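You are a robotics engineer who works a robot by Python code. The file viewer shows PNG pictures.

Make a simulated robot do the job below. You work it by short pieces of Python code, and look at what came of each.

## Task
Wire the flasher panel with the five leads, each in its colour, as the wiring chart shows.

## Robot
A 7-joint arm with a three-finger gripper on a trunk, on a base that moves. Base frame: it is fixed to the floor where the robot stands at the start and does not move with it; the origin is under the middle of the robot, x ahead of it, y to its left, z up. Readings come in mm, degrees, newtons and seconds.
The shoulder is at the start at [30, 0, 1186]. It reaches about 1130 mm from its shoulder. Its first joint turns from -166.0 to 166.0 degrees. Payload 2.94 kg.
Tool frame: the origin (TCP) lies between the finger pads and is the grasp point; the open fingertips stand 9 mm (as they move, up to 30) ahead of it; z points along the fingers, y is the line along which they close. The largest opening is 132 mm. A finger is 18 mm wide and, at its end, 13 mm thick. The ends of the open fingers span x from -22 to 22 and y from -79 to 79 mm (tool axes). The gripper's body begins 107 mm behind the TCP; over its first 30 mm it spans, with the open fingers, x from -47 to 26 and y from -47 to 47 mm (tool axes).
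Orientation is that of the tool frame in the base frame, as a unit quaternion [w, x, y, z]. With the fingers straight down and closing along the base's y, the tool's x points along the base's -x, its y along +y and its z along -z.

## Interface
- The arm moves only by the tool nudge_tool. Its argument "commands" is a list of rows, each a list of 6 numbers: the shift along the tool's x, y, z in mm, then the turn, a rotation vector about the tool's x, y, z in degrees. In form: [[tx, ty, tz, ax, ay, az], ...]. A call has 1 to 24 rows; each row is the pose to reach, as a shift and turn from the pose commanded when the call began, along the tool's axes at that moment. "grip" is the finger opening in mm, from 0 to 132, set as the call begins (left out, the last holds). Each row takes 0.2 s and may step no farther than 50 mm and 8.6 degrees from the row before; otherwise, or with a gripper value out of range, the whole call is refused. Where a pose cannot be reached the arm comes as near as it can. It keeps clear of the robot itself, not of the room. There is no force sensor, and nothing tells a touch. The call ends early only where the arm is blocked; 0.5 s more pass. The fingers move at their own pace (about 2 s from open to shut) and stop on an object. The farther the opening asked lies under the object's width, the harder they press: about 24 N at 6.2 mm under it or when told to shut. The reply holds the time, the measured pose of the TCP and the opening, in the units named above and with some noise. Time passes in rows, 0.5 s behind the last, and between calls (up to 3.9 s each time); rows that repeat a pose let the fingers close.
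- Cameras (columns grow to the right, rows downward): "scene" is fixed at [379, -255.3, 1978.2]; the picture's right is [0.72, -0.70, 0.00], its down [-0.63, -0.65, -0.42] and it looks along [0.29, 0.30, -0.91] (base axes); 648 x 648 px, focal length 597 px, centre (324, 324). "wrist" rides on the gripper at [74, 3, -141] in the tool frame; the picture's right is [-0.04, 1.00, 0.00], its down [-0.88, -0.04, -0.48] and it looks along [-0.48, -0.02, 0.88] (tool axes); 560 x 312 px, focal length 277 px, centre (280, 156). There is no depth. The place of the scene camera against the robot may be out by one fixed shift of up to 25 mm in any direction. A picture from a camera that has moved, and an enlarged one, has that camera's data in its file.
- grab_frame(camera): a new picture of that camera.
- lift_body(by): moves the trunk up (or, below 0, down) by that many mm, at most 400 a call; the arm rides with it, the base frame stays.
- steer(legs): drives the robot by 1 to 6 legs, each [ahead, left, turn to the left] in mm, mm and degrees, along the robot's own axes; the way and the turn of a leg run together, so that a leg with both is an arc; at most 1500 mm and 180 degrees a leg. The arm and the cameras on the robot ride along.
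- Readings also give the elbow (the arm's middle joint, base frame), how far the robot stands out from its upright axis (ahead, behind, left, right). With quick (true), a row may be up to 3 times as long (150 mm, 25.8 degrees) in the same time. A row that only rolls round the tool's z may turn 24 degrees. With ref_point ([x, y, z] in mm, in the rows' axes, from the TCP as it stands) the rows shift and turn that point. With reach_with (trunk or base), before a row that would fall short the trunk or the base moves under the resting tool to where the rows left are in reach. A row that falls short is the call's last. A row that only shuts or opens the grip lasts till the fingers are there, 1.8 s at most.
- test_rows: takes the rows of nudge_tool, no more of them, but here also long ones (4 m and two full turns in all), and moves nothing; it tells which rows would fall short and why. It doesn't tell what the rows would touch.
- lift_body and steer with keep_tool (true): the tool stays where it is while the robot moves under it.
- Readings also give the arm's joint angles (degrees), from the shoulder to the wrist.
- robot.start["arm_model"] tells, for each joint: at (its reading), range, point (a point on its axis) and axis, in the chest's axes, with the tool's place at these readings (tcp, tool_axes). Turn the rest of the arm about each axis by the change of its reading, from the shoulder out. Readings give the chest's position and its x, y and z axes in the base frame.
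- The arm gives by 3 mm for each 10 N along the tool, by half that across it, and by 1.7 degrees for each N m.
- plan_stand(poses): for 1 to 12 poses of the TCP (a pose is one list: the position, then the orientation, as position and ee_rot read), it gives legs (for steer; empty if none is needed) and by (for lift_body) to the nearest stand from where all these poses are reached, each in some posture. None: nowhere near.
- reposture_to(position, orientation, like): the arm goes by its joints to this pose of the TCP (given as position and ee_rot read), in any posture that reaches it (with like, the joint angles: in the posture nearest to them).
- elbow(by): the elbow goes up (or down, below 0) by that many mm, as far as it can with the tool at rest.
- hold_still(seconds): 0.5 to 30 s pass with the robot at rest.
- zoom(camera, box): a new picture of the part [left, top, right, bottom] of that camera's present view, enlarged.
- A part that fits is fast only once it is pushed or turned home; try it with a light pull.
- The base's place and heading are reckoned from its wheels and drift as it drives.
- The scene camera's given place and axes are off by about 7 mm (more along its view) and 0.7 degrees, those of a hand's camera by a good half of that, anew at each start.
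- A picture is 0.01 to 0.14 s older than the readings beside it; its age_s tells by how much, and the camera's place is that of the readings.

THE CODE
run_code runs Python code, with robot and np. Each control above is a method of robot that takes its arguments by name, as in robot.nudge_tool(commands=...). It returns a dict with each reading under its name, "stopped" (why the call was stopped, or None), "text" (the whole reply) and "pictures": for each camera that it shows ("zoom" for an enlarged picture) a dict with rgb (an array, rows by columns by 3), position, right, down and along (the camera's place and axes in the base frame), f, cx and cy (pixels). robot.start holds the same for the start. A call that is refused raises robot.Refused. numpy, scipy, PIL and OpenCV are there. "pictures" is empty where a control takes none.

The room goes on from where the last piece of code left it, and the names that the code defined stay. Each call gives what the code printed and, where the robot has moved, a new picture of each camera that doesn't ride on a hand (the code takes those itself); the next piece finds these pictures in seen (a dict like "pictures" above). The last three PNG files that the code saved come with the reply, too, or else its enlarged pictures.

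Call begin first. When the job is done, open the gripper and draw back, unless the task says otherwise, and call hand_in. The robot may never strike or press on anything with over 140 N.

Request:
begin()

```text
The code runs in /workdir/runs/start0.
clock: 0.0
position: [440.9, -233.2, 1220.2]
ee_rot: [0.0, 0.001, 1.0, 0.001]
opening: 132.1
joint angles: [29.8, -2.6, 13.9, 102.8, 0.1, 65.8, -29.8]
elbow: [91.7, -37.9, 1620.0]
trunk travel left (down, up): [-250.0, 290.0]
robot x, y, heading: [4.5, -1.4, -0.1]
stands out: [501.0, 270.0, 281.0, 322.0]
chest position: [2.6, -1.1, 1185.7]
chest axes: [[1.0, 0.0, -0.003], [0.0, 1.0, 0.0004], [0.003, -0.0004, 1.0]]
at 0 s; pictures: scene
```

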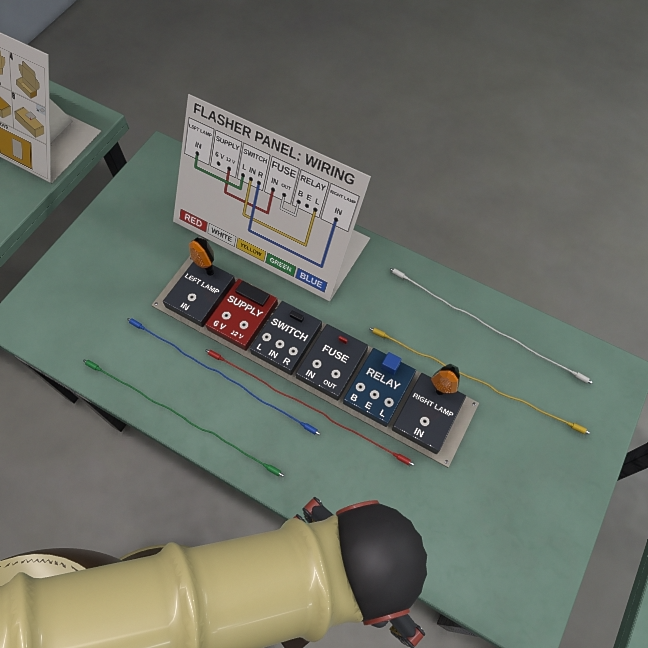

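```python
print(robot.start.keys())
print(robot.start['arm_model'])
z=robot.zoom(camera='scene',box=[170,85,380,305])
from PIL import Image
Image.fromarray(z['pictures']['zoom']['rgb']).save('a.png')
print({k:v for k,v in z['pictures']['zoom'].items() if k!='rgb'})
z=robot.zoom(camera='scene',box=[140,220,500,480])
Image.fromarray(z['pictures']['zoom']['rgb']).save('b.png')
w=robot.grab_frame(camera='wrist')
Image.fromarray(w['pictures']['wrist']['rgb']).save('c.png')
print({k:v for k,v in w['pictures']['wrist'].items() if k!='rgb'})
print(w['text'])
print({k:v for k,v in robot.start['pictures']['scene'].items() if k!='rgb'})
```

```text
dict_keys(['stopped', 'text', 'clock', 'position', 'ee_rot', 'opening', 'joint angles', 'elbow', 'trunk travel left (down, up)', 'robot x, y, heading', 'stands out', 'chest position', 'chest axes', 'pictures', 'arm_model'])
{'at': [29.78, -2.6, 13.91, 102.76, 0.06, 65.83, -29.81], 'range': [[-164.0, 164.0], [-84.0, 118.0], [-26.0, 95.0], [2.0, 147.0], [-164.0, 164.0], [-115.0, 115.0], [-172.0, 172.0]], 'point': [[27.0, 0.4, -176.8], [26.5, 0.5, 1.2], [17.0, 5.6, 224.5], [89.8, -36.3, 435.8], [209.3, -104.6, 420.3], [432.1, -232.0, 306.5], [432.4, -232.0, 236.5]], 'axis': [[0.003, -0.0004, -1.0], [0.4967, 0.8679, 0.0011], [0.4967, 0.8679, 0.0011], [0.4967, 0.8679, 0.0011], [0.7937, -0.4537, -0.4053], [0.497, 0.8677, 0.002], [0.0049, -0.0005, -1.0]], 'slides': [False, False, False, False, False, False, False], 'tcp': [433.4, -232.1, 38.5], 'tool_axes': [[-1.0, 0.0, -0.0049], [0.0, 1.0, -0.0005], [0.0049, -0.0005, -1.0]]}
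{'position': array([ 379. , -255.3, 1978.2]), 'right': array([ 0.7184, -0.6957,  0.    ]), 'down': array([-0.6308, -0.6514, -0.4217]), 'along': array([ 0.2934,  0.3029, -0.9067]), 'f': 1759.5, 'cx': 468.3, 'cy': 704.0, 'age_s': 0.079}
{'position': array([ 366.6, -231.2, 1358.9]), 'right': array([4.210e-02, 9.991e-01, 7.000e-04]), 'down': array([ 0.8797, -0.0374,  0.4741]), 'along': array([ 0.4737, -0.0194, -0.8805]), 'f': 276.9, 'cx': 280.0, 'cy': 156.0, 'age_s': 0.022}
taken
{'position': array([ 379. , -255.3, 1978.2]), 'right': array([ 0.7184, -0.6957,  0.    ]), 'down': array([-0.6308, -0.6514, -0.4217]), 'along': array([ 0.2934,  0.3029, -0.9067]), 'f': 597.4, 'cx': 324.0, 'cy': 324.0, 'age_s': 0.079}
at 0 s; pictures: a.png, b.png, c.png
```

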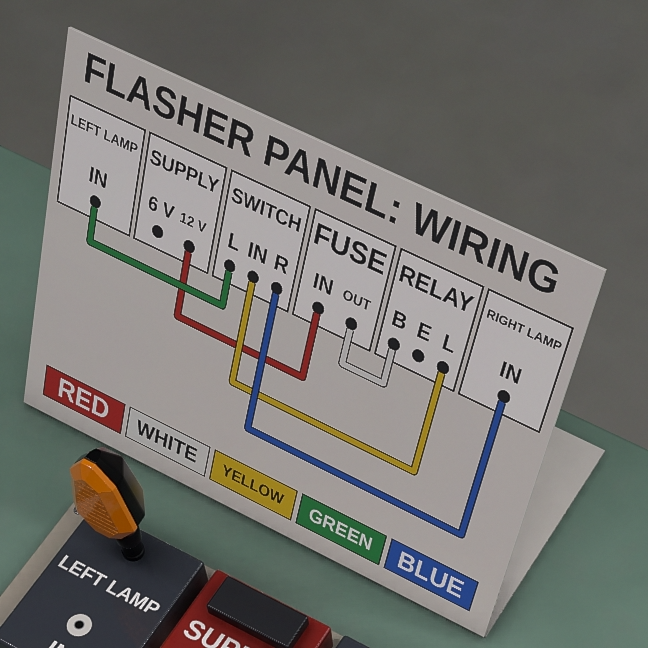

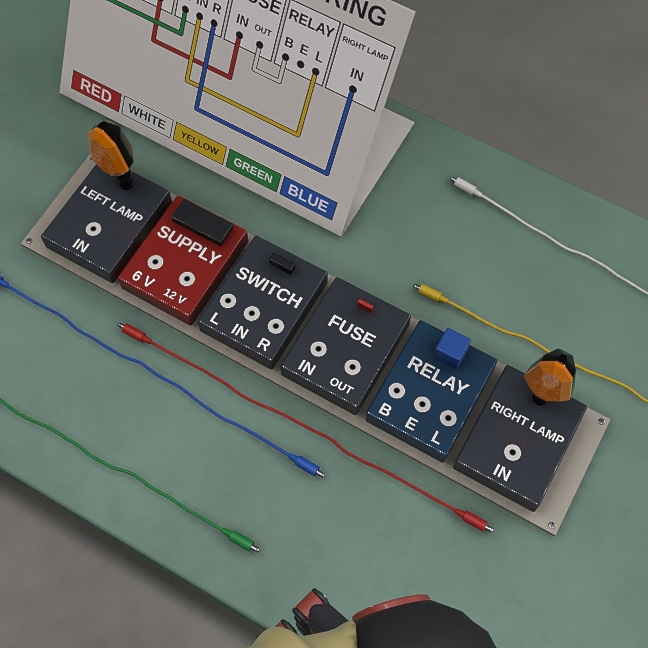

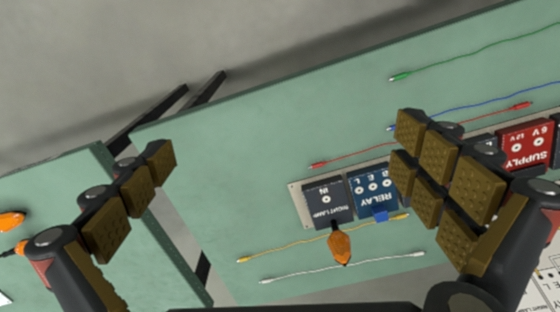

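```python
def Z(cam,box,name):
    z=robot.zoom(camera=cam,box=box)['pictures']['zoom']
    Image.fromarray(z['rgb']).save(name); return z
z1=Z('scene',[340,400,440,500],'a.png')
z2=Z('scene',[240,290,350,400],'b.png')
z3=Z('wrist',[290,140,430,280],'c.png')
```

```text
at 0 s; pictures: a.png, b.png, c.png
```

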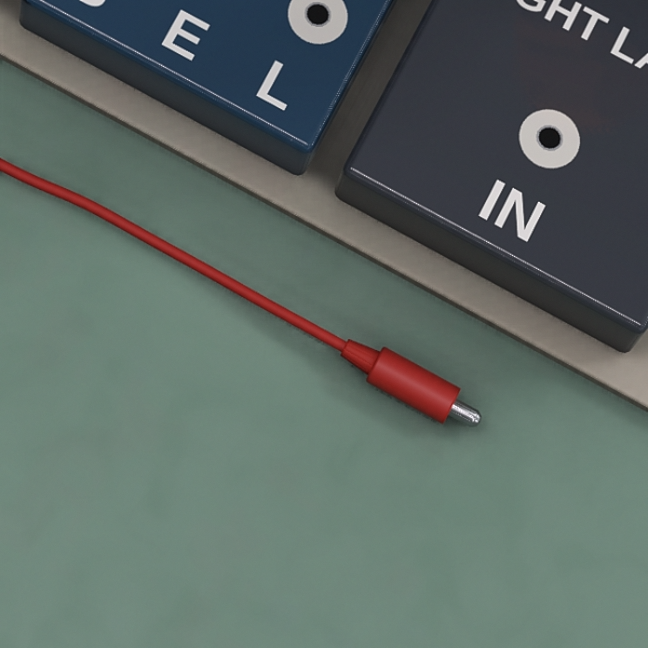

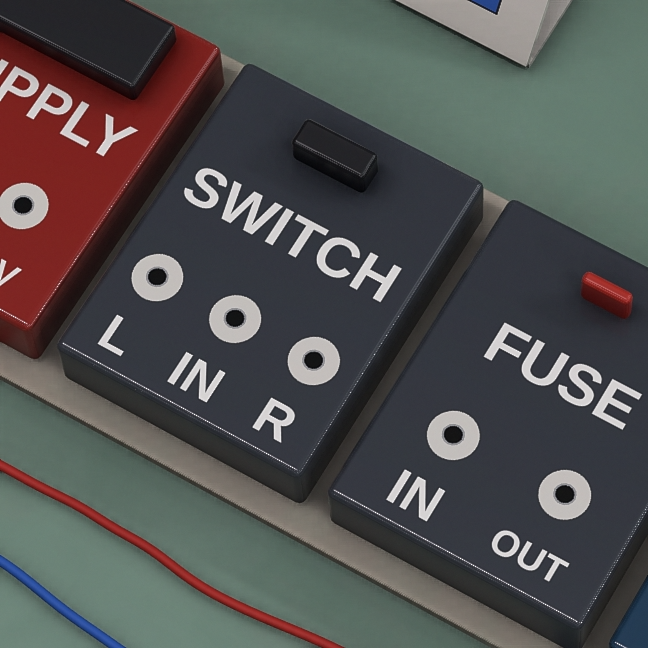

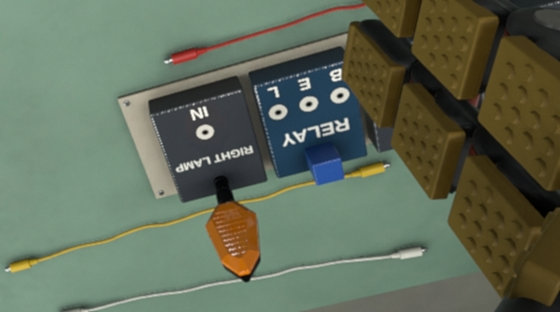

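```python
import cv2
from scipy.spatial.transform import Rotation as Rot
np.set_printoptions(precision=2,suppress=True,linewidth=150)
def ray(p,u,v):
    d=p['along']+p['right']*(u-p['cx'])/p['f']+p['down']*(v-p['cy'])/p['f']
    return np.array(p['position'],float),d/np.linalg.norm(d)
def tri(rays):
    A=np.zeros((3,3));b=np.zeros(3)
    for o,d in rays:
        M=np.eye(3)-np.outer(d,d);A+=M;b+=M@o
    x=np.linalg.solve(A,b)
    return x,[round(float(np.linalg.norm(np.cross(x-o,d))),2) for o,d in rays]
def onz(p,u,v,z):
    o,d=ray(p,u,v);return o+d*(z-o[2])/d[2]
def proj(p,x):
    r=np.array(x)-p['position'];z=r@p['along']
    return np.array([p['cx']+p['f']*(r@p['right'])/z,p['cy']+p['f']*(r@p['down'])/z])
print(tri([ray(z1,549,138),ray(z3,205,132)]))
print(tri([ray(z1,317,13),ray(z3,278,112)]))
print(tri([ray(z1,480,419),ray(z3,165,62)]))
S=robot.start['pictures']['scene']
print(tri([ray(S,590,433),ray(z3,6,270)]))
print(tri([ray(S,371,329),ray(z3,389,167)]))
print(tri([ray(S,391,269),ray(z3,426,250)]))
```

```text
(array([ 723.14, -158.4 ,  895.98]), [8.89, 8.89])
(array([701.21, -90.37, 899.26]), [5.78, 5.78])
(array([ 653.12, -196.44,  883.21]), [10.41, 10.41])
(array([ 959.91, -386.33,  837.43]), [15.1, 15.1])
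(array([799.13,  43.87, 865.04]), [2.7, 2.7])
(array([940.38, 118.22, 847.75]), [2.85, 2.85])
at 0 s; pictures: none, as the robot has not moved
```

```python
def q2R(q): return Rot.from_quat([q[1],q[2],q[3],q[0]]).as_matrix()
def R2q(R):
    q=Rot.from_matrix(R).as_quat(); return [float(q[3]),float(q[0]),float(q[1]),float(q[2])]
ST={}
def upd(r):
    ST['r']=r; ST['p']=np.array(r['position'],float); ST['R']=q2R(r['ee_rot']); ST['o']=r['opening']
    if r.get('stopped'): print('STOPPED',r['stopped'])
    return r
for i in range(4):
    r=upd(robot.hold_still(seconds=0.5)); print(r['position'],r['ee_rot'],r['opening'],r['joint angles'],r['chest position'])
r=upd(robot.nudge_tool(commands=[[0,0,0,0,0,0]],grip=12))
print(r['text']); print(r['pictures'].keys())
w=robot.grab_frame(camera='wrist')['pictures']['wrist']
Image.fromarray(w['rgb']).resize((1120,624),Image.LANCZOS).save('a.png')
zz=Z('wrist',[200,60,360,220],'b.png')
```

```text
[440.8, -233.5, 1220.5] [0.0, 0.001, 1.0, 0.001] 132.1 [29.8, -2.6, 13.9, 102.7, 0.0, 65.9, -29.8] [2.6, -1.2, 1185.7]
[440.7, -232.9, 1220.2] [0.0, 0.001, 1.0, 0.001] 132.1 [29.7, -2.6, 13.9, 102.8, 0.0, 65.9, -29.8] [2.6, -1.1, 1185.7]
[440.7, -232.9, 1220.2] [0.0, 0.001, 1.0, 0.001] 132.1 [29.8, -2.6, 13.9, 102.8, 0.0, 65.9, -29.8] [2.6, -1.1, 1185.7]
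[440.7, -232.9, 1220.2] [0.0, 0.001, 1.0, 0.001] 132.1 [29.8, -2.6, 13.9, 102.8, 0.0, 65.9, -29.8] [2.6, -1.1, 1185.7]
clock: 4.7
position: [438.4, -232.1, 1221.8]
ee_rot: [0.0, 0.001, 1.0, 0.0]
opening: 11.8
joint angles: [29.7, -2.8, 13.9, 102.8, -0.1, 66.0, -29.7]
elbow: [95.8, -35.3, 1621.6]
joints allow a turn about the tool's z of: [200.0, -140.0]
trunk travel left (down, up): [-250.0, 290.0]
robot x, y, heading: [4.5, -1.4, -0.1]
stands out: [501.0, 270.0, 281.0, 291.0]
chest position: [2.5, -1.1, 1185.7]
chest axes: [[1.0, 0.0, -0.0029], [0.0, 1.0, 0.0004], [0.0029, -0.0004, 1.0]]
dict_keys([])
at 5 s; pictures: scene, a.png, b.png
```

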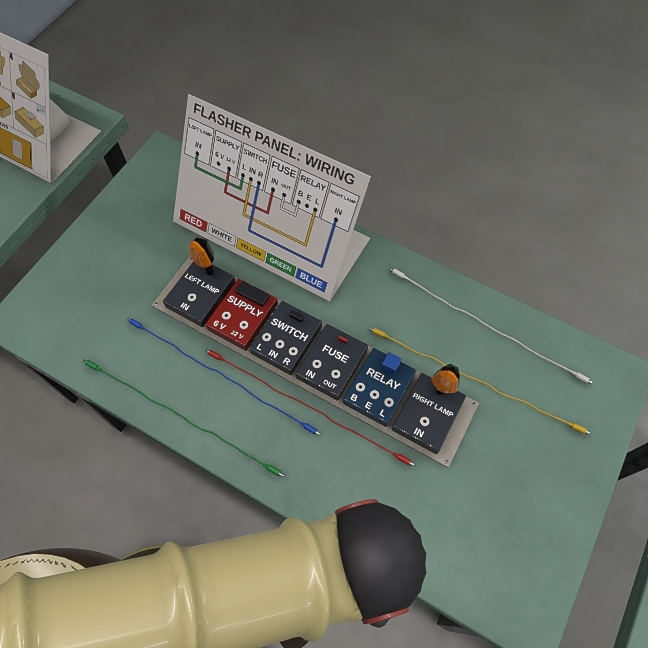

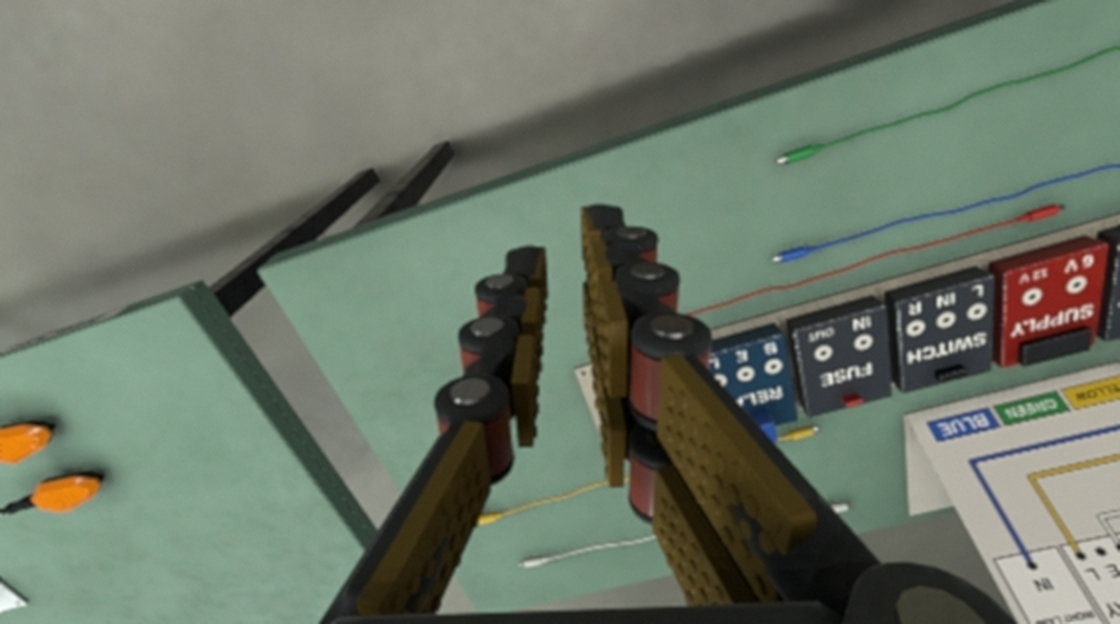

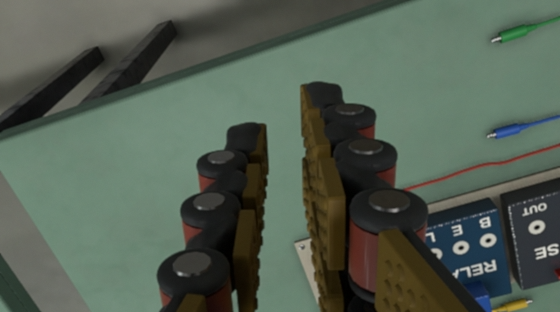

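```python
def rows_to(p,R,step=35,ang=7,p0=None,R0=None):
    p0=ST['p'] if p0 is None else p0; R0=ST['R'] if R0 is None else R0
    d=R0.T@(np.array(p,float)-p0); rv=Rot.from_matrix(R0.T@R).as_rotvec(degrees=True)
    n=int(max(1,np.ceil(np.linalg.norm(d)/step),np.ceil(np.linalg.norm(rv)/ang)))
    return [[float(x) for x in np.r_[d*i/n,rv*i/n]] for i in range(1,n+1)]
def move(p,R=None,grip=None,step=35,ang=7,fix=0,verbose=True,**kw):
    R=ST['R'] if R is None else R
    p=np.array(p,float)
    for it in range(20):
        rows=rows_to(p,R,step,ang)
        a=dict(commands=rows[:24],**kw)
        if grip is not None: a['grip']=grip
        r=upd(robot.nudge_tool(**a))
        if r['stopped'] or len(rows)<=24: break
    for k in range(fix):
        if r['stopped']: break
        r=upd(robot.nudge_tool(commands=rows_to(p,R,step,ang)))
    e=ST['p']-p; ea=np.linalg.norm(Rot.from_matrix(ST['R'].T@R).as_rotvec(degrees=True))
    if verbose: print('at',ST['p'],'err',e,round(ea,2),'o',ST['o'],'j',r['joint angles'])
    if np.linalg.norm(e)>6 or ea>2: print(r['text'])
    return r
def test(p,R):
    d=ST['R'].T@(np.array(p,float)-ST['p']); rv=Rot.from_matrix(ST['R'].T@R).as_rotvec(degrees=True)
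    return robot.test_rows(commands=[[float(x) for x in np.r_[d,rv]]])['text']
Rdown=np.diag([-1.,1,-1])
def Rz(a): return Rot.from_euler('z',a,degrees=True).as_matrix()
def Ry(a): return Rot.from_euler('y',a,degrees=True).as_matrix()
def Rx(a): return Rot.from_euler('x',a,degrees=True).as_matrix()
def W(name=None,scale=2):
    r=robot.grab_frame(camera='wrist'); w=r['pictures']['wrist']
    w['tp']=ST['p'].copy(); w['tR']=ST['R'].copy()
    if name: Image.fromarray(w['rgb']).resize((560*scale,312*scale),Image.LANCZOS).save(name)
    return w
print(robot.grab_frame(camera='wrist').keys())
V=[]
move([560,-150,1060],Rz(18)@Rdown,grip=132); V.append(W('a.png'))
move([520,0,1060],Rz(18)@Rdown); V.append(W('b.png'))
move([470,170,1060],Rz(18)@Rdown); V.append(W('c.png'))
```

```text
dict_keys(['stopped', 'text', 'taken', 'pictures'])
at [ 562.  -151.4 1059.1] err [ 2.  -1.4 -0.9] 0.32 o 129.3 j [15.9, 12.1, 21.3, 97.3, -0.2, 49.0, -34.0]
at [ 519.7    2.  1060.1] err [-0.3  2.   0.1] 0.26 o 131.7 j [0.1, 4.3, 23.6, 106.0, 0.3, 45.7, -18.4]
at [ 472.1  170.1 1061.6] err [2.1 0.1 1.6] 0.26 o 131.7 j [-21.0, 2.0, 24.2, 108.1, 0.0, 45.6, 3.0]
at 10 s; pictures: scene, a.png, b.png, c.png
```

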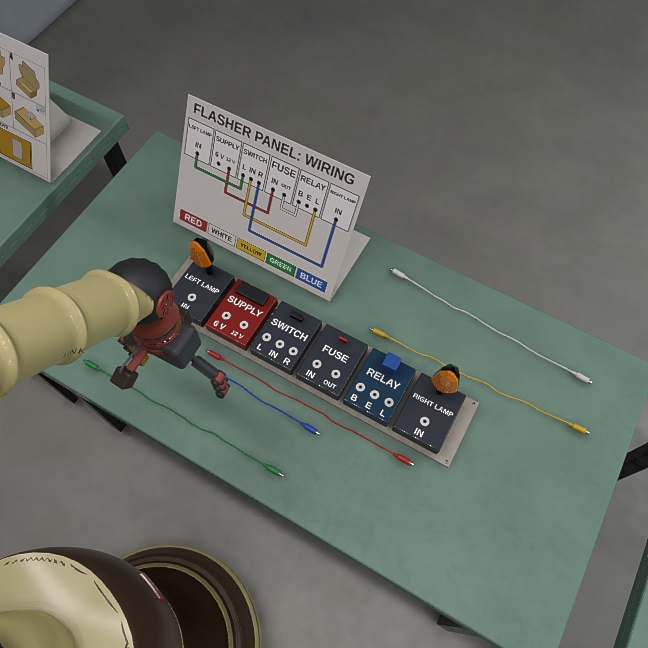

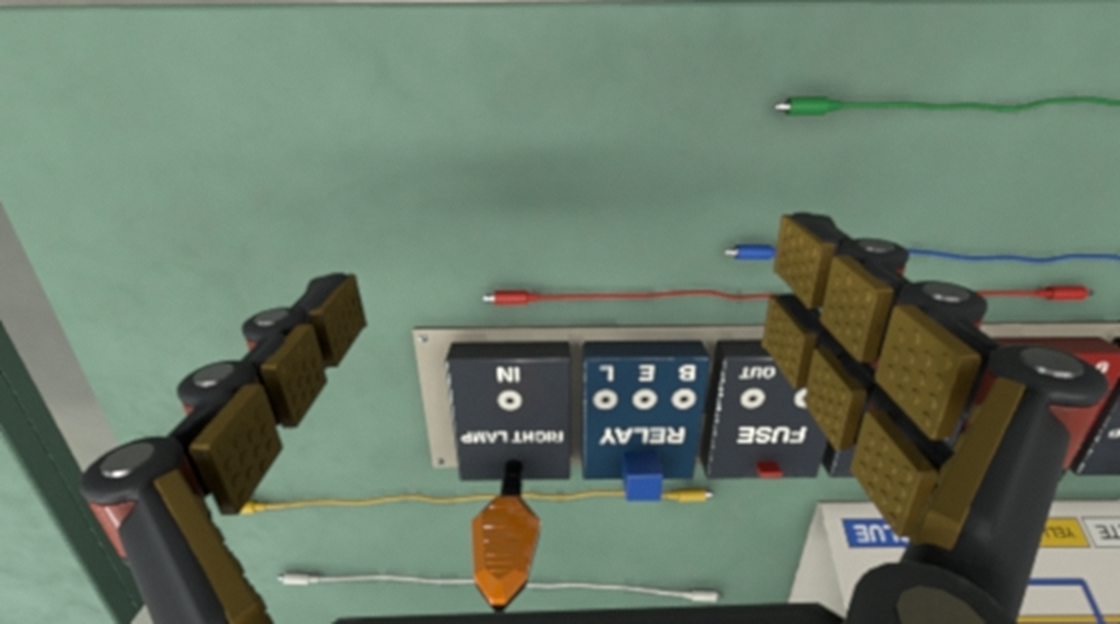

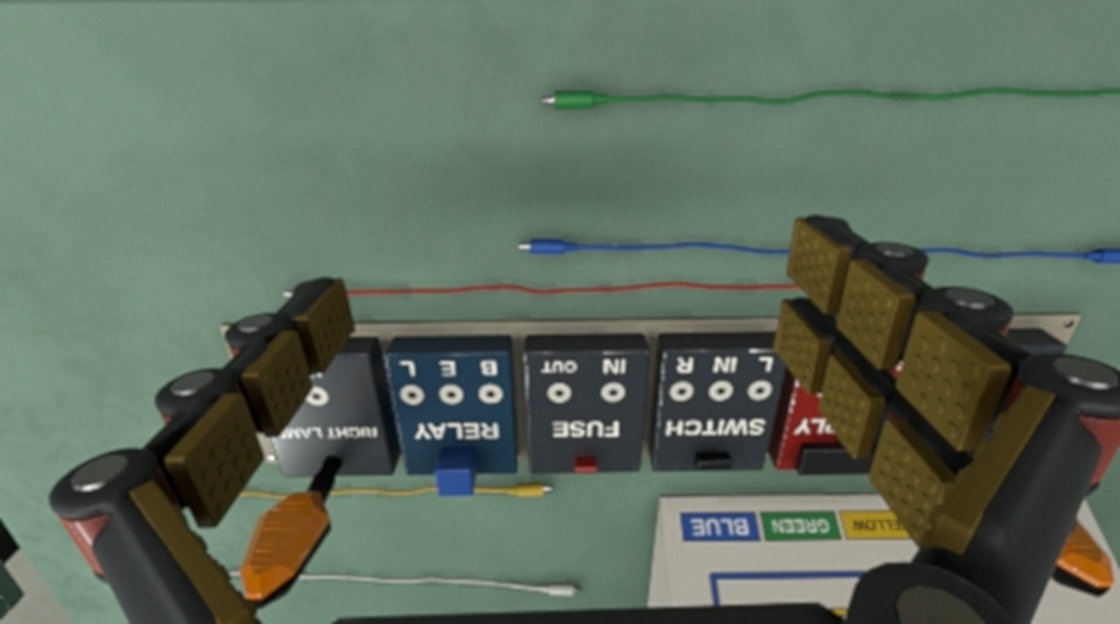

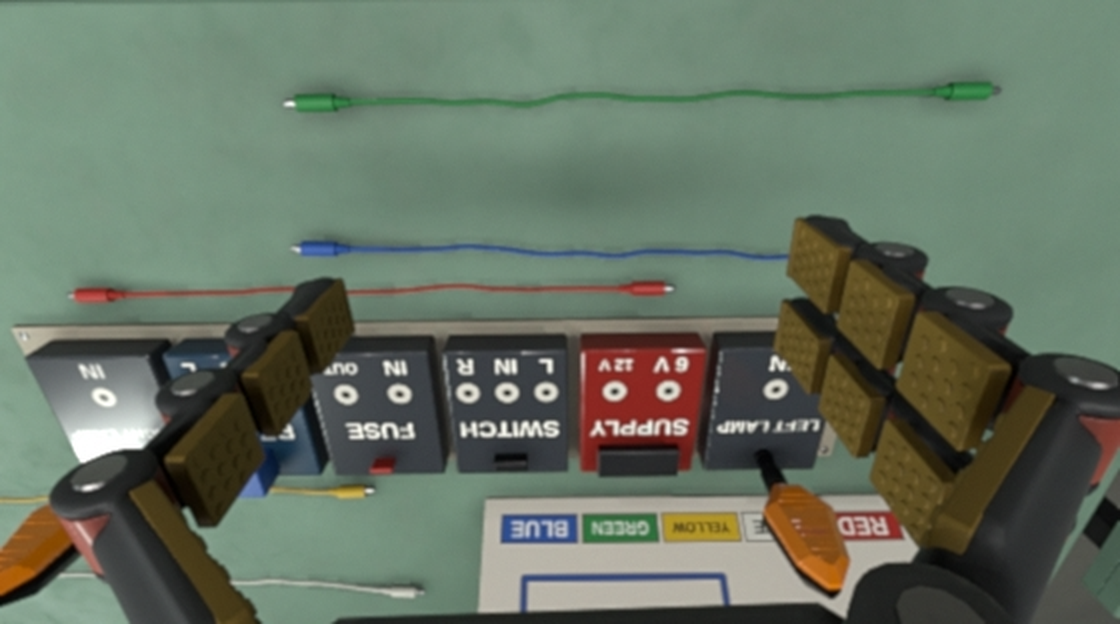

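```python
for i in range(3):
    r=upd(robot.hold_still(seconds=0.5)); print(r['position'],r['ee_rot'])
for c in [[0,0,0,0,0,0],[0,0,0,0,0,0],[0,-5,0,0,0,0],[0,0,0,0,0,0],[0,5,0,0,0,0],[0,0,0,0,0,0],[0,-1,0,0,0,0],[0,-1,0,0,0,0],[0,-1,0,0,0,0],[0,-40,0,0,0,0],[0,0,0,0,0,0],[0,0,10,0,0,0],[0,0,-10,0,0,0]]:
    p0=ST['p'].copy()
    r=upd(robot.nudge_tool(commands=[c])); print(c,r['position'],ST['R'].T@(ST['p']-p0),r['ee_rot'],r['chest position'],r['clock'])
```

```text
[472.0, 170.5, 1061.6] [-0.001, -0.157, 0.988, 0.002]
[472.1, 170.3, 1061.6] [-0.001, -0.157, 0.988, 0.002]
[472.1, 170.3, 1061.6] [-0.001, -0.157, 0.988, 0.002]
[0, 0, 0, 0, 0, 0] [473.8, 169.7, 1062.3] [-1.43 -1.09 -0.71] [-0.001, -0.157, 0.988, 0.002] [4.4, 2.3, 1185.9] 12.7
[0, 0, 0, 0, 0, 0] [473.9, 169.7, 1062.3] [-0.1  -0.03 -0.  ] [-0.001, -0.157, 0.988, 0.002] [4.5, 2.3, 1185.9] 13.0
[0, -5, 0, 0, 0, 0] [472.4, 164.6, 1062.6] [ 3.01 -4.38 -0.31] [-0.001, -0.157, 0.988, 0.002] [4.4, 2.0, 1186.0] 13.7
[0, 0, 0, 0, 0, 0] [472.1, 164.8, 1062.1] [0.22 0.28 0.5 ] [-0.001, -0.157, 0.988, 0.002] [4.4, 2.3, 1185.9] 14.0
[0, 5, 0, 0, 0, 0] [469.2, 168.2, 1061.1] [1.7  4.13 1.01] [-0.001, -0.157, 0.988, 0.001] [4.4, 2.5, 1185.9] 14.6
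[0, 0, 0, 0, 0, 0] [469.3, 167.7, 1061.2] [ 0.06 -0.51 -0.1 ] [-0.001, -0.157, 0.988, 0.002] [4.4, 2.2, 1185.9] 14.9
[0, -1, 0, 0, 0, 0] [469.3, 167.9, 1061.2] [-0.06  0.19  0.  ] [-0.001, -0.157, 0.988, 0.002] [4.4, 2.3, 1185.9] 15.2
[0, -1, 0, 0, 0, 0] [468.5, 167.6, 1062.3] [ 0.86 -0.03 -1.1 ] [-0.001, -0.157, 0.988, 0.002] [4.4, 2.3, 1185.9] 15.6
[0, -1, 0, 0, 0, 0] [471.2, 165.6, 1061.4] [-1.95 -2.74  0.89] [-0.001, -0.157, 0.988, 0.002] [4.4, 2.2, 1185.9] 16.1
[0, -40, 0, 0, 0, 0] [484.1, 126.3, 1064.1] [ -0.08 -41.35  -2.88] [-0.001, -0.157, 0.988, 0.002] [4.5, 1.9, 1185.9] 17.4
[0, 0, 0, 0, 0, 0] [483.1, 127.7, 1063.5] [0.52 1.64 0.61] [-0.001, -0.157, 0.988, 0.002] [4.5, 1.9, 1185.9] 18.3
[0, 0, 10, 0, 0, 0] [483.6, 128.2, 1051.3] [-0.65  0.27 12.2 ] [-0.001, -0.157, 0.988, 0.002] [4.9, 2.1, 1185.9] 18.9
[0, 0, -10, 0, 0, 0] [483.6, 128.5, 1063.0] [ -0.08   0.34 -11.7 ] [-0.001, -0.157, 0.988, 0.002] [4.4, 1.9, 1185.9] 19.7
at 20 s; pictures: scene
```

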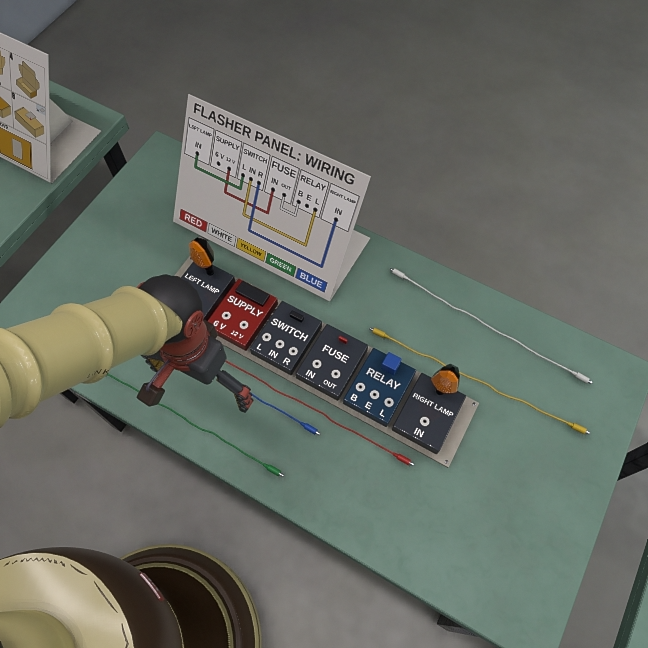

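```python
def ZW(box,name=None):
    z=robot.zoom(camera='wrist',box=[float(b) for b in box])['pictures']['zoom']
    if name: Image.fromarray(z['rgb']).save(name)
    return z
z0=ZW([230,150,370,228],'a.png'); print(z0['rgb'].shape,{k:v for k,v in z0.items() if k!='rgb'})
g0=cv2.cvtColor(z0['rgb'],cv2.COLOR_RGB2GRAY).astype(np.float32)
def shift(z):
    g=cv2.cvtColor(z['rgb'],cv2.COLOR_RGB2GRAY).astype(np.float32)
    M=np.eye(2,3,dtype=np.float32)
    s,_=cv2.phaseCorrelate(g0,g); M[:,2]=s
    _,M=cv2.findTransformECC(g0,g,M,cv2.MOTION_TRANSLATION)
    return M[:,2]*370/z['f']
pb=ST['p'].copy()
for c in [[0,0,0,0,0,0],[0,0,0,0,0,0],[0,1,0,0,0,0],[0,1,0,0,0,0],[0,1,0,0,0,0],[0,-3,0,0,0,0],[1,0,0,0,0,0],[1,0,0,0,0,0],[-2,0,0,0,0,0],[0,0.5,0,0,0,0],[0,0.5,0,0,0,0],[0,-0.5,0,0,0,0],[0,-0.5,0,0,0,0]]:
    r=upd(robot.nudge_tool(commands=[c,c,c])); z=ZW([230,150,370,228]); print(c,'read',ST['R'].T@(ST['p']-pb),'cam',ST['R'].T@(z['position']-z0['position']),'img shift mm',shift(z),r['joint angles'],r['clock'])
```

```text
(312, 560, 3) {'position': array([ 411.5,  107.6, 1202.1]), 'right': array([-0.27,  0.96,  0.  ]), 'down': array([0.85, 0.23, 0.47]), 'along': array([ 0.46,  0.13, -0.88]), 'f': 1107.7, 'cx': 200.0, 'cy': 24.0, 'age_s': 0.021}
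[0, 0, 0, 0, 0, 0] read [0. 0. 0.] cam [ 0.1   0.03 -0.1 ] img shift mm [0.08 0.02] [-15.6, 1.7, 24.4, 108.3, 0.2, 45.5, -2.5] 20.3
[0, 0, 0, 0, 0, 0] read [0. 0. 0.] cam [ 0.1   0.03 -0.1 ] img shift mm [ 0.06 -0.  ] [-15.6, 1.7, 24.4, 108.3, 0.2, 45.5, -2.5] 21.0
[0, 1, 0, 0, 0, 0] read [ 0.58  1.14 -0.19] cam [-0.2   2.88 -0.49] img shift mm [-0.83 -0.22] [-15.8, 1.6, 24.4, 108.3, 0.2, 45.5, -2.4] 21.7
[0, 1, 0, 0, 0, 0] read [-0.46  2.05  1.31] cam [-0.11  1.96  0.11] img shift mm [-1.65  0.12] [-15.9, 1.7, 24.4, 108.3, 0.2, 45.5, -2.2] 22.4
[0, 1, 0, 0, 0, 0] read [-0.16  4.04  1.12] cam [-0.51  4.46  1.12] img shift mm [-2.47  0.42] [-16.0, 1.7, 24.5, 108.3, 0.2, 45.4, -2.1] 23.1
[0, -3, 0, 0, 0, 0] read [0.6  0.09 0.8 ] cam [-0.44 -0.25  0.3 ] img shift mm [0.42 0.7 ] [-15.6, 1.7, 24.5, 108.3, 0.2, 45.4, -2.6] 23.8
[1, 0, 0, 0, 0, 0] read [ 0.98 -0.1   0.3 ] cam [-0.   -0.32 -0.2 ] img shift mm [0.56 0.68] [-15.6, 1.6, 24.5, 108.4, 0.2, 45.4, -2.6] 24.5
[1, 0, 0, 0, 0, 0] read [ 3.41 -0.47  0.8 ] cam [ 2.24 -0.11  1.  ] img shift mm [0.45 2.13] [-15.6, 1.4, 24.6, 108.6, 0.2, 45.2, -2.6] 25.2
[-2, 0, 0, 0, 0, 0] read [0.38 0.43 2.4 ] cam [1.39 0.56 0.6 ] img shift mm [-0.08  1.04] [-15.7, 1.6, 24.5, 108.4, 0.2, 45.3, -2.5] 25.9
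[0, 0.5, 0, 0, 0, 0] read [0.57 0.49 2.4 ] cam [1.52 0.49 0.6 ] img shift mm [-0.08  1.04] [-15.7, 1.6, 24.5, 108.4, 0.2, 45.3, -2.5] 26.6
[0, 0.5, 0, 0, 0, 0] read [0.61 1.67 1.61] cam [0.77 1.5  2.81] img shift mm [-0.93  1.39] [-15.8, 1.7, 24.6, 108.4, 0.2, 45.2, -2.3] 27.3
[0, -0.5, 0, 0, 0, 0] read [0.64 1.57 1.51] cam [0.83 1.31 2.71] img shift mm [-0.9   1.35] [-15.8, 1.6, 24.6, 108.4, 0.2, 45.2, -2.3] 28.0
[0, -0.5, 0, 0, 0, 0] read [1.05 1.28 1.11] cam [ 0.17  1.74 -0.09] img shift mm [-0.71  1.39] [-15.7, 1.6, 24.6, 108.4, 0.2, 45.3, -2.4] 28.7
at 29 s; pictures: scene, a.png
```

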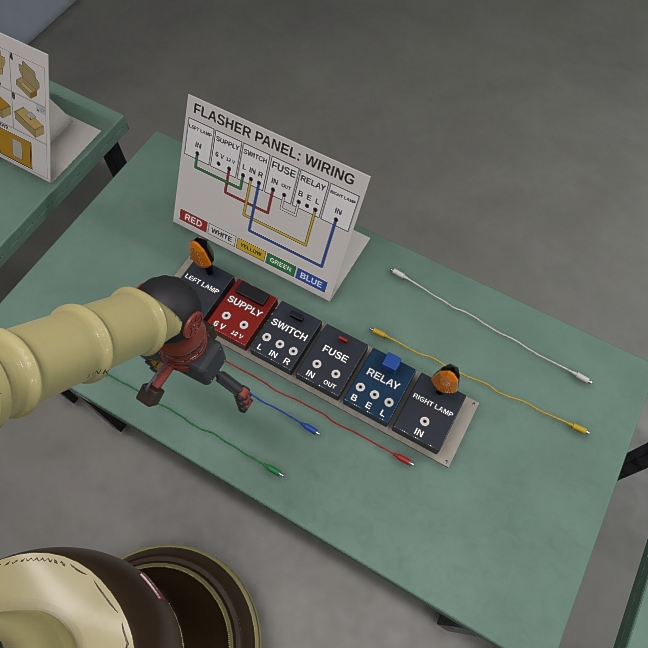

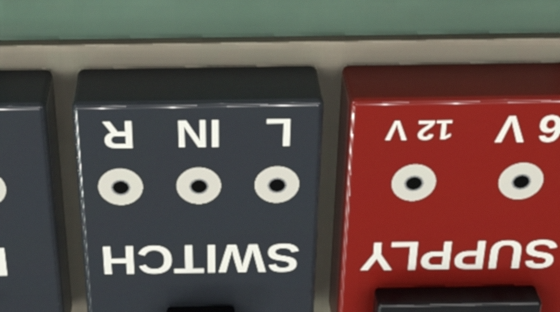

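```python
import time
def h(u,v): return (u/2,v/2)
obs={'RL':[(0,509,400),(1,317,396),(2,103,398)],'relL':[(0,605,399),(1,411,395)],'relE':[(0,645,399),(1,451,394)],'relB':[(0,684,399),(1,490,394)],
'fOUT':[(0,752,398),(1,559,393),(2,346,395)],'fIN':[(1,613,392),(2,399,394)],'sR':[(1,680,391),(2,467,393)],'sIN':[(1,721,391),(2,507,393)],'sL':[(1,760,390),(2,546,393)],
'gtipR':[(0,775,106),(1,542,100),(2,284,104)],'btipR':[(0,726,253),(1,519,246),(2,291,249)],'rtipR':[(0,483,298),(2,69,297)],'ytipL':[(0,713,495),(1,552,490),(2,374,491)]}
P={}
for k,o in obs.items():
    P[k],e=tri([ray(V[i],*h(u,v)) for i,u,v in o]); print(k,P[k],e)
zt=np.mean([P[k][2] for k in ['RL','relL','relE','relB','fOUT','fIN','sR','sIN','sL']]); print(zt)
for k,(u,v) in {'12V':(614,391),'6V':(668,391),'LL':(776,389)}.items():
    P[k]=onz(V[2],u/2,v/2,zt); print(k,P[k])
```

```text
RL [ 766.51 -135.47  837.63] [0.32, 0.65, 0.35]
relL [743.49 -61.57 839.03] [0.18, 0.18]
relE [734.48 -30.63 838.78] [0.54, 0.54]
relB [726.09  -0.33 838.63] [0.5, 0.5]
fOUT [713.2   54.4  834.21] [0.48, 0.67, 0.25]
fIN [701.03  96.36 833.11] [0.26, 0.26]
sR [687.29 150.15 830.11] [0.25, 0.25]
sIN [677.45 182.03 831.34] [0.25, 0.25]
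sL [668.73 213.07 830.73] [0.65, 0.65]
gtipR [503.05 -16.37 803.96] [0.92, 0.36, 0.64]
btipR [609.06  -6.23 806.14] [1.55, 1.02, 0.67]
rtipR [ 698.08 -175.56  806.65] [0.02, 0.02]
ytipL [847.74  84.64 806.95] [0.76, 0.41, 0.49]
834.841649089411
12V [649.65 265.62 834.84]
6V [637.78 308.13 834.84]
LL [612.23 392.23 834.84]
at 29 s; pictures: none, as the robot has not moved
```

```python
SOCK=['RL','relL','relE','relB','fOUT','fIN','sR','sIN','sL','12V','6V','LL']
for k in SOCK: P[k][2]=835
def zoom_at(cam,full,x,half):
    u,v=proj(full,x); H,Wd=full['rgb'].shape[:2]
    if cam=='wrist': hx,hy=half*560/312,half
    else: hx,hy=half,half
    l=int(round(min(max(u-hx,0),Wd-2*hx))); t=int(round(min(max(v-hy,0),H-2*hy)))
    return robot.zoom(camera=cam,box=[l,t,l+int(round(2*hx)),t+int(round(2*hy))])['pictures']['zoom']
def find_ring(z,x,tol=12,Rr=9.5):
    # returns pixel centre (continuous coords, pixel centre = +0.5) of socket ring near the projection of x
    uv=proj(z,x); dist=(np.array(x)-z['position'])@z['along']; s=z['f']/dist
    g=z['rgb'].astype(np.float32).min(axis=2)
    H,Wd=g.shape; rad=int((Rr+tol)*s)
    l,t=max(0,int(uv[0])-rad),max(0,int(uv[1])-rad); sub=g[t:int(uv[1])+rad,l:int(uv[0])+rad]
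    if sub.size<100: return None
    thr=(np.percentile(sub,97)+np.percentile(sub,30))/2
    cs,hi=cv2.findContours((sub>thr).astype(np.uint8),cv2.RETR_CCOMP,cv2.CHAIN_APPROX_NONE)
    best=None
    for i,c in enumerate(cs):
        if hi[0][i][3]!=-1 or hi[0][i][2]==-1 or len(c)<20: continue
        e=cv2.fitEllipse(c); a,b=max(e[1]),min(e[1])
        if not(0.8*2*Rr*s<a<1.45*2*Rr*s): continue
        if abs(cv2.contourArea(c)/(np.pi*a*b/4)-1)>0.02: continue
        pts=c[:,0,:]-np.array(e[0]); th=np.radians(e[2]); q=np.c_[pts@[np.cos(th),np.sin(th)]/(e[1][0]/2),pts@[-np.sin(th),np.cos(th)]/(e[1][1]/2)]
        if np.std(np.linalg.norm(q,axis=1))>0.035: continue
        cc=np.array(e[0])+[l,t]+0.5
        d=np.linalg.norm(cc-uv)
        if best is None or d<best[0]: best=(d,cc,a/s,b/s)
    return best
def sock_obs(cam,full,names=SOCK,pos=None):
    pos=pos or P; out={}
    H,Wd=full['rgb'].shape[:2]
    for k in names:
        if (pos[k]-full['position'])@full['along']<50: continue
        u,v=proj(full,pos[k])
        if not(8<u<Wd-8 and 8<v<H-8): continue
        z=zoom_at(cam,full,pos[k],39 if cam=='wrist' else 54)
        b=find_ring(z,pos[k])
        if b: out[k]=((b[1]-[z['cx'],z['cy']])/z['f'],b[2])
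    return out
CAL=[]
def calview():
    upd(robot.hold_still(seconds=0.5))
    w=W(); o=sock_obs('wrist',w); CAL.append((w,o)); print({k:round(v[1],1) for k,v in o.items()})
t=time.time(); calview(); print(time.time()-t)
move([600,120,980],Rz(18)@Rdown); calview()
move([620,-40,980],Rz(18)@Rdown); calview()
move([680,-40,960],Rz(60)@Rdown); calview()
w=W('a.png')
```

```text
{'relB': np.float64(19.1), 'fOUT': np.float64(18.5), 'fIN': np.float64(18.4), 'sR': np.float64(18.3), 'sIN': np.float64(18.2), 'sL': np.float64(18.2), '12V': np.float64(18.2), '6V': np.float64(18.5)}
4.294236898422241
at [599.4 119.5 978.6] err [-0.6 -0.5 -1.4] 0.26 o 131.7 j [-11.7, 19.9, 25.0, 92.1, 0.2, 42.9, -6.4]
{'RL': np.float64(21.3), 'relL': np.float64(20.2), 'fOUT': np.float64(18.5), 'fIN': np.float64(18.3), 'sR': np.float64(18.2), 'sIN': np.float64(18.2), 'sL': np.float64(18.5)}
at [620.4 -41.  982.4] err [ 0.4 -1.   2.4] 0.26 o 131.7 j [4.0, 20.8, 24.8, 90.4, -0.1, 43.5, -21.9]
{'relL': np.float64(18.3), 'relE': np.float64(18.1), 'relB': np.float64(18.1), 'fOUT': np.float64(18.2), 'fIN': np.float64(18.7)}
at [679.5 -40.9 961.3] err [-0.5 -0.9  1.3] 0.28 o 131.7 j [3.6, 29.9, 22.5, 80.5, -0.1, 47.1, -63.7]
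{'RL': np.float64(20.6), 'relL': np.float64(18.7), 'relE': np.float64(18.2), 'relB': np.float64(18.1), 'fOUT': np.float64(18.0), 'fIN': np.float64(18.2), 'sR': np.float64(18.4), 'sIN': np.float64(18.6), 'sL': np.float64(18.7), '12V': np.float64(18.8), '6V': np.float64(19.2)}
at 36 s; pictures: scene, a.png
```

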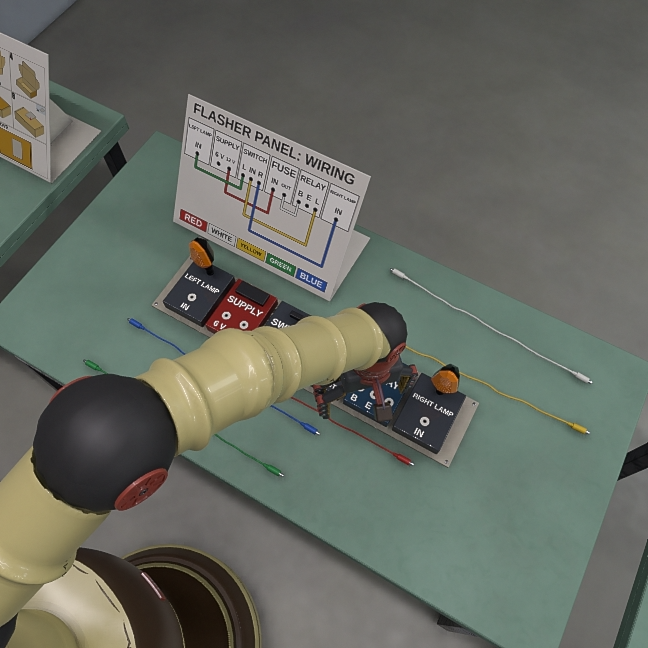

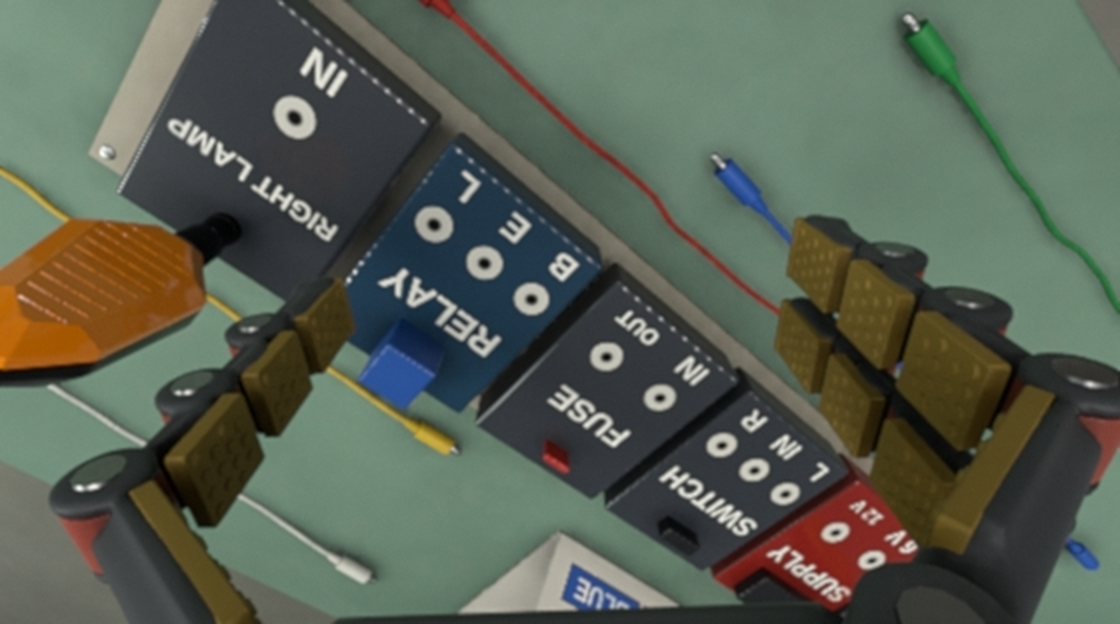

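```python
print('lamp top',tri([ray(V[0],*h(499,608)),ray(V[1],*h(253,599))]))
print('lamp base',tri([ray(V[0],*h(513,467)),ray(V[1],*h(333,462))]))
print('chart bottom right',onz(V[1],*h(661,496),800),onz(V[2],*h(486,499),800))
print('table edge',onz(V[0],*h(0,3),800),onz(V[0],*h(1100,5),800))
move([640,20,980],Rz(108)@Rdown); calview()
move([620,100,960],Rz(70)@Ry(-15)@Rdown); calview()
move([600,150,960],Rz(18)@Ry(-25)@Rdown); calview()
move([570,200,960],Rz(-30)@Rdown); calview()
w=W('a.png')
```

```text
lamp top (array([ 816.36, -118.13,  979.6 ]), [1.41, 1.41])
lamp base (array([ 834.13, -116.24,  839.36]), [0.72, 0.72])
chart bottom right [833.19 193.58 800.  ] [835.56 193.89 800.  ]
table edge [ 579.54 -512.04  800.  ] [394.28 154.97 800.  ]
at [639.4  19.4 980.1] err [-0.6 -0.6  0.1] 0.53 o 131.7 j [-1.9, 22.9, 24.5, 87.4, -0.4, 44.6, -105.5]
{'relE': np.float64(20.8), 'relB': np.float64(19.9), 'fOUT': np.float64(18.7), 'fIN': np.float64(18.5), 'sR': np.float64(18.3), 'sIN': np.float64(18.3), 'sL': np.float64(18.3), '12V': np.float64(18.2), '6V': np.float64(18.2)}
at [619.9 100.9 960.1] err [-0.1  0.9  0.1] 0.16 o 131.7 j [-3.4, 19.6, 28.3, 92.7, 24.2, 35.6, -85.8]
{'fOUT': np.float64(20.4), 'fIN': np.float64(19.1), 'sR': np.float64(18.3), 'sIN': np.float64(18.2), 'sL': np.float64(18.1), '12V': np.float64(18.1), '6V': np.float64(18.3), 'LL': np.float64(18.6)}
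at [601.3 149.9 960.6] err [ 1.3 -0.1  0.6] 0.38 o 131.7 j [-13.6, 15.4, 25.5, 110.6, 35.5, 3.8, -39.5]
{'relL': np.float64(23.3), 'fOUT': np.float64(19.9), 'fIN': np.float64(19.0), 'sR': np.float64(18.4), 'sIN': np.float64(18.2), 'sL': np.float64(18.6), '12V': np.float64(19.1), '6V': np.float64(20.2), 'LL': np.float64(22.6)}
at [568.8 200.7 959.7] err [-1.2  0.7 -0.3] 0.36 o 131.7 j [-20.4, 35.8, -2.7, 110.0, -0.3, 36.7, 50.6]
{'relL': np.float64(18.5), 'relE': np.float64(18.5), 'relB': np.float64(18.4), 'fOUT': np.float64(18.2), 'fIN': np.float64(18.1), 'sR': np.float64(18.1), 'sIN': np.float64(18.2), 'sL': np.float64(18.3), '12V': np.float64(18.9), '6V': np.float64(19.9), 'LL': np.float64(22.5)}
at 47 s; pictures: scene, a.png
```

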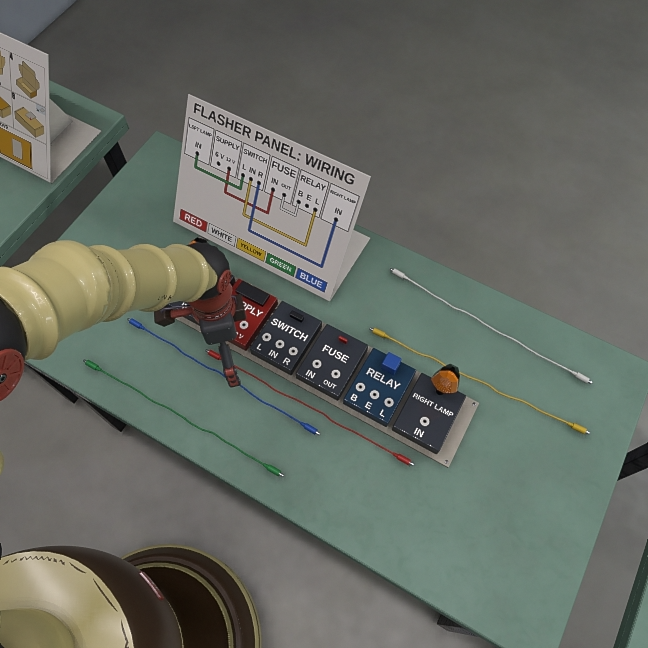

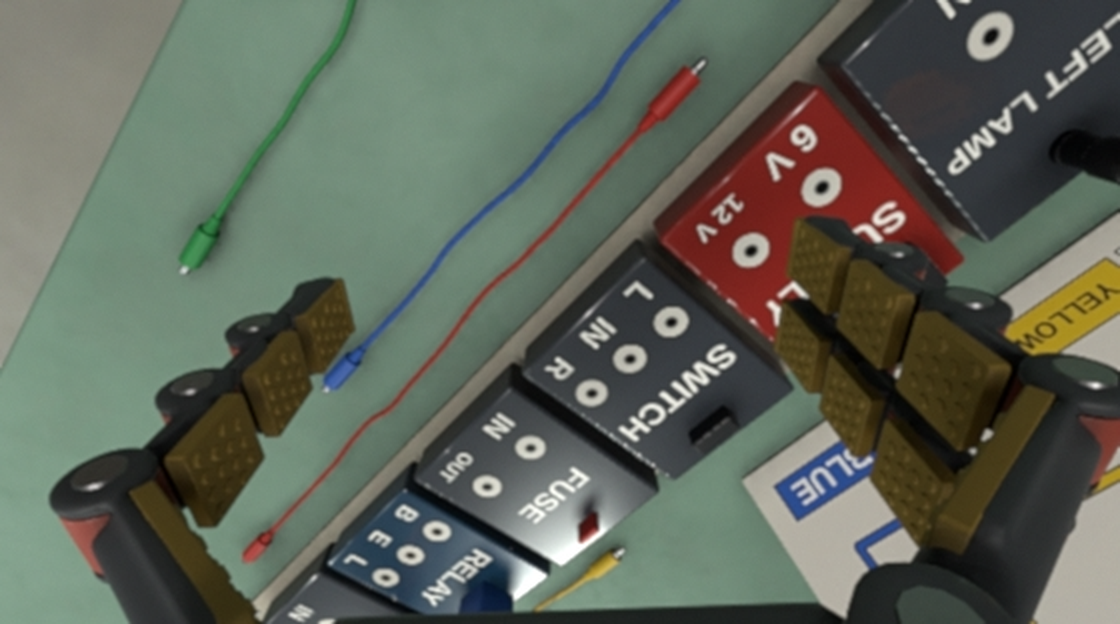

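```python
move([640,60,960],Rz(-45)@Rdown); calview()
move([680,0,940],Rz(16)@Ry(12)@Rdown); calview()
from scipy.optimize import least_squares
def camR(w): 
    M=np.c_[w['right'],w['down'],w['along']]; u,_,vt=np.linalg.svd(M); return u@vt
for w,o in CAL: print(w['tR'].T@(w['position']-w['tp']), Rot.from_matrix(w['tR'].T@camR(w)).as_rotvec(degrees=True))
def BA(CAL,fitf=False):
    n=len(CAL)
    x0=np.r_[np.zeros(8),np.concatenate([P[k] for k in SOCK]),np.zeros(6*n)]
    def res(x):
        dr=Rot.from_rotvec(x[:3],degrees=True).as_matrix(); dt=x[3:6]; pts=x[8:44].reshape(12,3); out=[]
        for i,(w,o) in enumerate(CAL):
            e=x[44+6*i:50+6*i]; Rc=camR(w); c=w['position']+Rc@dt+e[:3]; Rc=Rot.from_rotvec(e[3:],degrees=True).as_matrix()@Rc@dr
            for k,(uv,_) in o.items():
                q=Rc.T@(pts[SOCK.index(k)]-c); nn=q[:2]/q[2]; nn=nn*(1+x[6]+x[7]*(nn@nn))
                out+=list((nn-uv)*277/0.15)
            out+=list(e[:3]/0.8)+list(e[3:]/0.1)
        out+=list(x[:3]/0.4)+list(x[3:6]/4)+[x[6]/(0.02 if fitf else 1e-5),x[7]/(0.05 if fitf else 1e-5)]
        return np.array(out)
    s=least_squares(res,x0,loss='soft_l1'); return s
for ff in (False,True):
    s=BA(CAL,ff); print(s.cost,len(s.fun),s.x[:6],s.x[6:8]*100); print(s.x[8:44].reshape(12,3)); print(s.x[44:].reshape(-1,6))
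    cov=np.linalg.inv(s.jac.T@s.jac); print(np.sqrt(np.diag(cov))[:11])
```

```text
at [637.4  58.9 960.9] err [-2.6 -1.1  0.9] 0.67 o 131.7 j [-5.2, 38.6, -2.4, 103.5, 0.7, 40.2, 50.0]
{'RL': np.float64(18.1), 'relL': np.float64(18.1), 'relE': np.float64(18.0), 'relB': np.float64(18.1), 'fOUT': np.float64(18.2), 'fIN': np.float64(18.8), 'sR': np.float64(20.1), 'sIN': np.float64(21.1)}
at [681.1  -0.9 938.2] err [ 1.1 -0.9 -1.8] 0.68 o 131.7 j [-1.1, 50.6, -3.9, 86.0, -3.5, 58.3, -13.3]
{'relL': np.float64(18.4), 'relE': np.float64(18.1), 'relB': np.float64(18.1), 'fOUT': np.float64(18.1), 'fIN': np.float64(18.6)}
[  74.3     3.62 -140.29] [-21.67 -23.12  90.36]
[  74.97    4.47 -139.68] [-21.8  -23.02  90.44]
[  75.52    2.9  -138.92] [-21.91 -22.84  90.33]
[  74.41    4.92 -139.57] [-21.83 -22.89  90.46]
[  73.37    2.87 -140.04] [-21.87 -22.77  90.38]
[  74.4     2.62 -140.53] [-21.94 -22.8   90.33]
[  75.82    2.92 -140.32] [-22.05 -22.83  90.37]
[  74.      1.4  -140.32] [-21.94 -22.83  90.45]
[  73.45    2.4  -141.04] [-22.07 -22.85  90.51]
[  74.53    3.52 -140.57] [-21.93 -22.78  90.43]
8.084983607387803 230 [ 0.53  0.44  0.1  -3.34  0.95 -1.96] [-0. -0.]
[[ 762.81 -135.8   835.56]
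 [ 741.12  -61.21  835.43]
 [ 732.23  -30.61  835.37]
 [ 723.28    0.01  835.4 ]
 [ 707.64   53.71  835.33]
 [ 695.4    95.79  835.28]
 [ 679.76  149.45  835.25]
 [ 670.82  180.12  835.22]
 [ 661.88  210.79  835.17]
 [ 646.21  264.6   835.12]
 [ 633.92  306.81  834.95]
 [ 609.33  391.37  834.91]]
[[-0.4  -0.03 -0.41  0.05  0.12 -0.03]
 [ 0.18  0.08  0.62 -0.   -0.04  0.01]
 [ 0.44  0.59  0.54  0.08 -0.05 -0.  ]
 [ 0.33 -0.24  0.21 -0.   -0.03  0.01]
 [-0.6  -0.16 -0.5  -0.01  0.05 -0.06]
 [ 0.09 -0.28 -0.28 -0.06 -0.01  0.03]
 [ 0.17 -0.18  0.14 -0.04 -0.03 -0.03]
 [ 0.09  0.06 -0.32  0.02  0.01 -0.01]
 [-1.36  0.12  0.12  0.01  0.05  0.01]
 [ 0.34  0.12 -0.05 -0.   -0.03  0.05]]
[0.09 0.13 0.16 0.84 1.08 1.65 0.   0.   1.07 1.06 2.27]
8.006763607413454 230 [ 0.56  0.44  0.1  -3.34  1.05 -1.58] [-0.16 -0.04]
[[ 762.82 -135.91  835.54]
 [ 741.14  -61.3   835.37]
 [ 732.25  -30.67  835.29]
 [ 723.31   -0.03  835.32]
 [ 707.67   53.7   835.24]
 [ 695.42   95.8   835.19]
 [ 679.77  149.5   835.16]
 [ 670.83  180.19  835.12]
 [ 661.88  210.88  835.09]
 [ 646.2   264.72  835.05]
 [ 633.9   306.97  834.89]
 [ 609.28  391.59  834.86]]
[[-0.34  0.   -0.49  0.05  0.12 -0.03]
 [ 0.2   0.09  0.59  0.   -0.04  0.02]
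 [ 0.46  0.56  0.51  0.07 -0.05 -0.  ]
 [ 0.32 -0.24  0.21 -0.01 -0.03  0.  ]
 [-0.61 -0.18 -0.46 -0.01  0.05 -0.06]
 [ 0.06 -0.29 -0.24 -0.05 -0.    0.02]
 [ 0.19 -0.15  0.12 -0.04 -0.03 -0.03]
 [ 0.04  0.08 -0.28  0.03  0.01 -0.  ]
 [-1.41  0.12  0.14  0.    0.05  0.01]
 [ 0.35  0.08 -0.04 -0.01 -0.03  0.05]]
[0.13 0.13 0.16 0.84 1.19 1.97 0.   0.   1.07 1.1  2.29]
at 52 s; pictures: scene, 201_zoom.png, 202_zoom.png, 203_zoom.png
```

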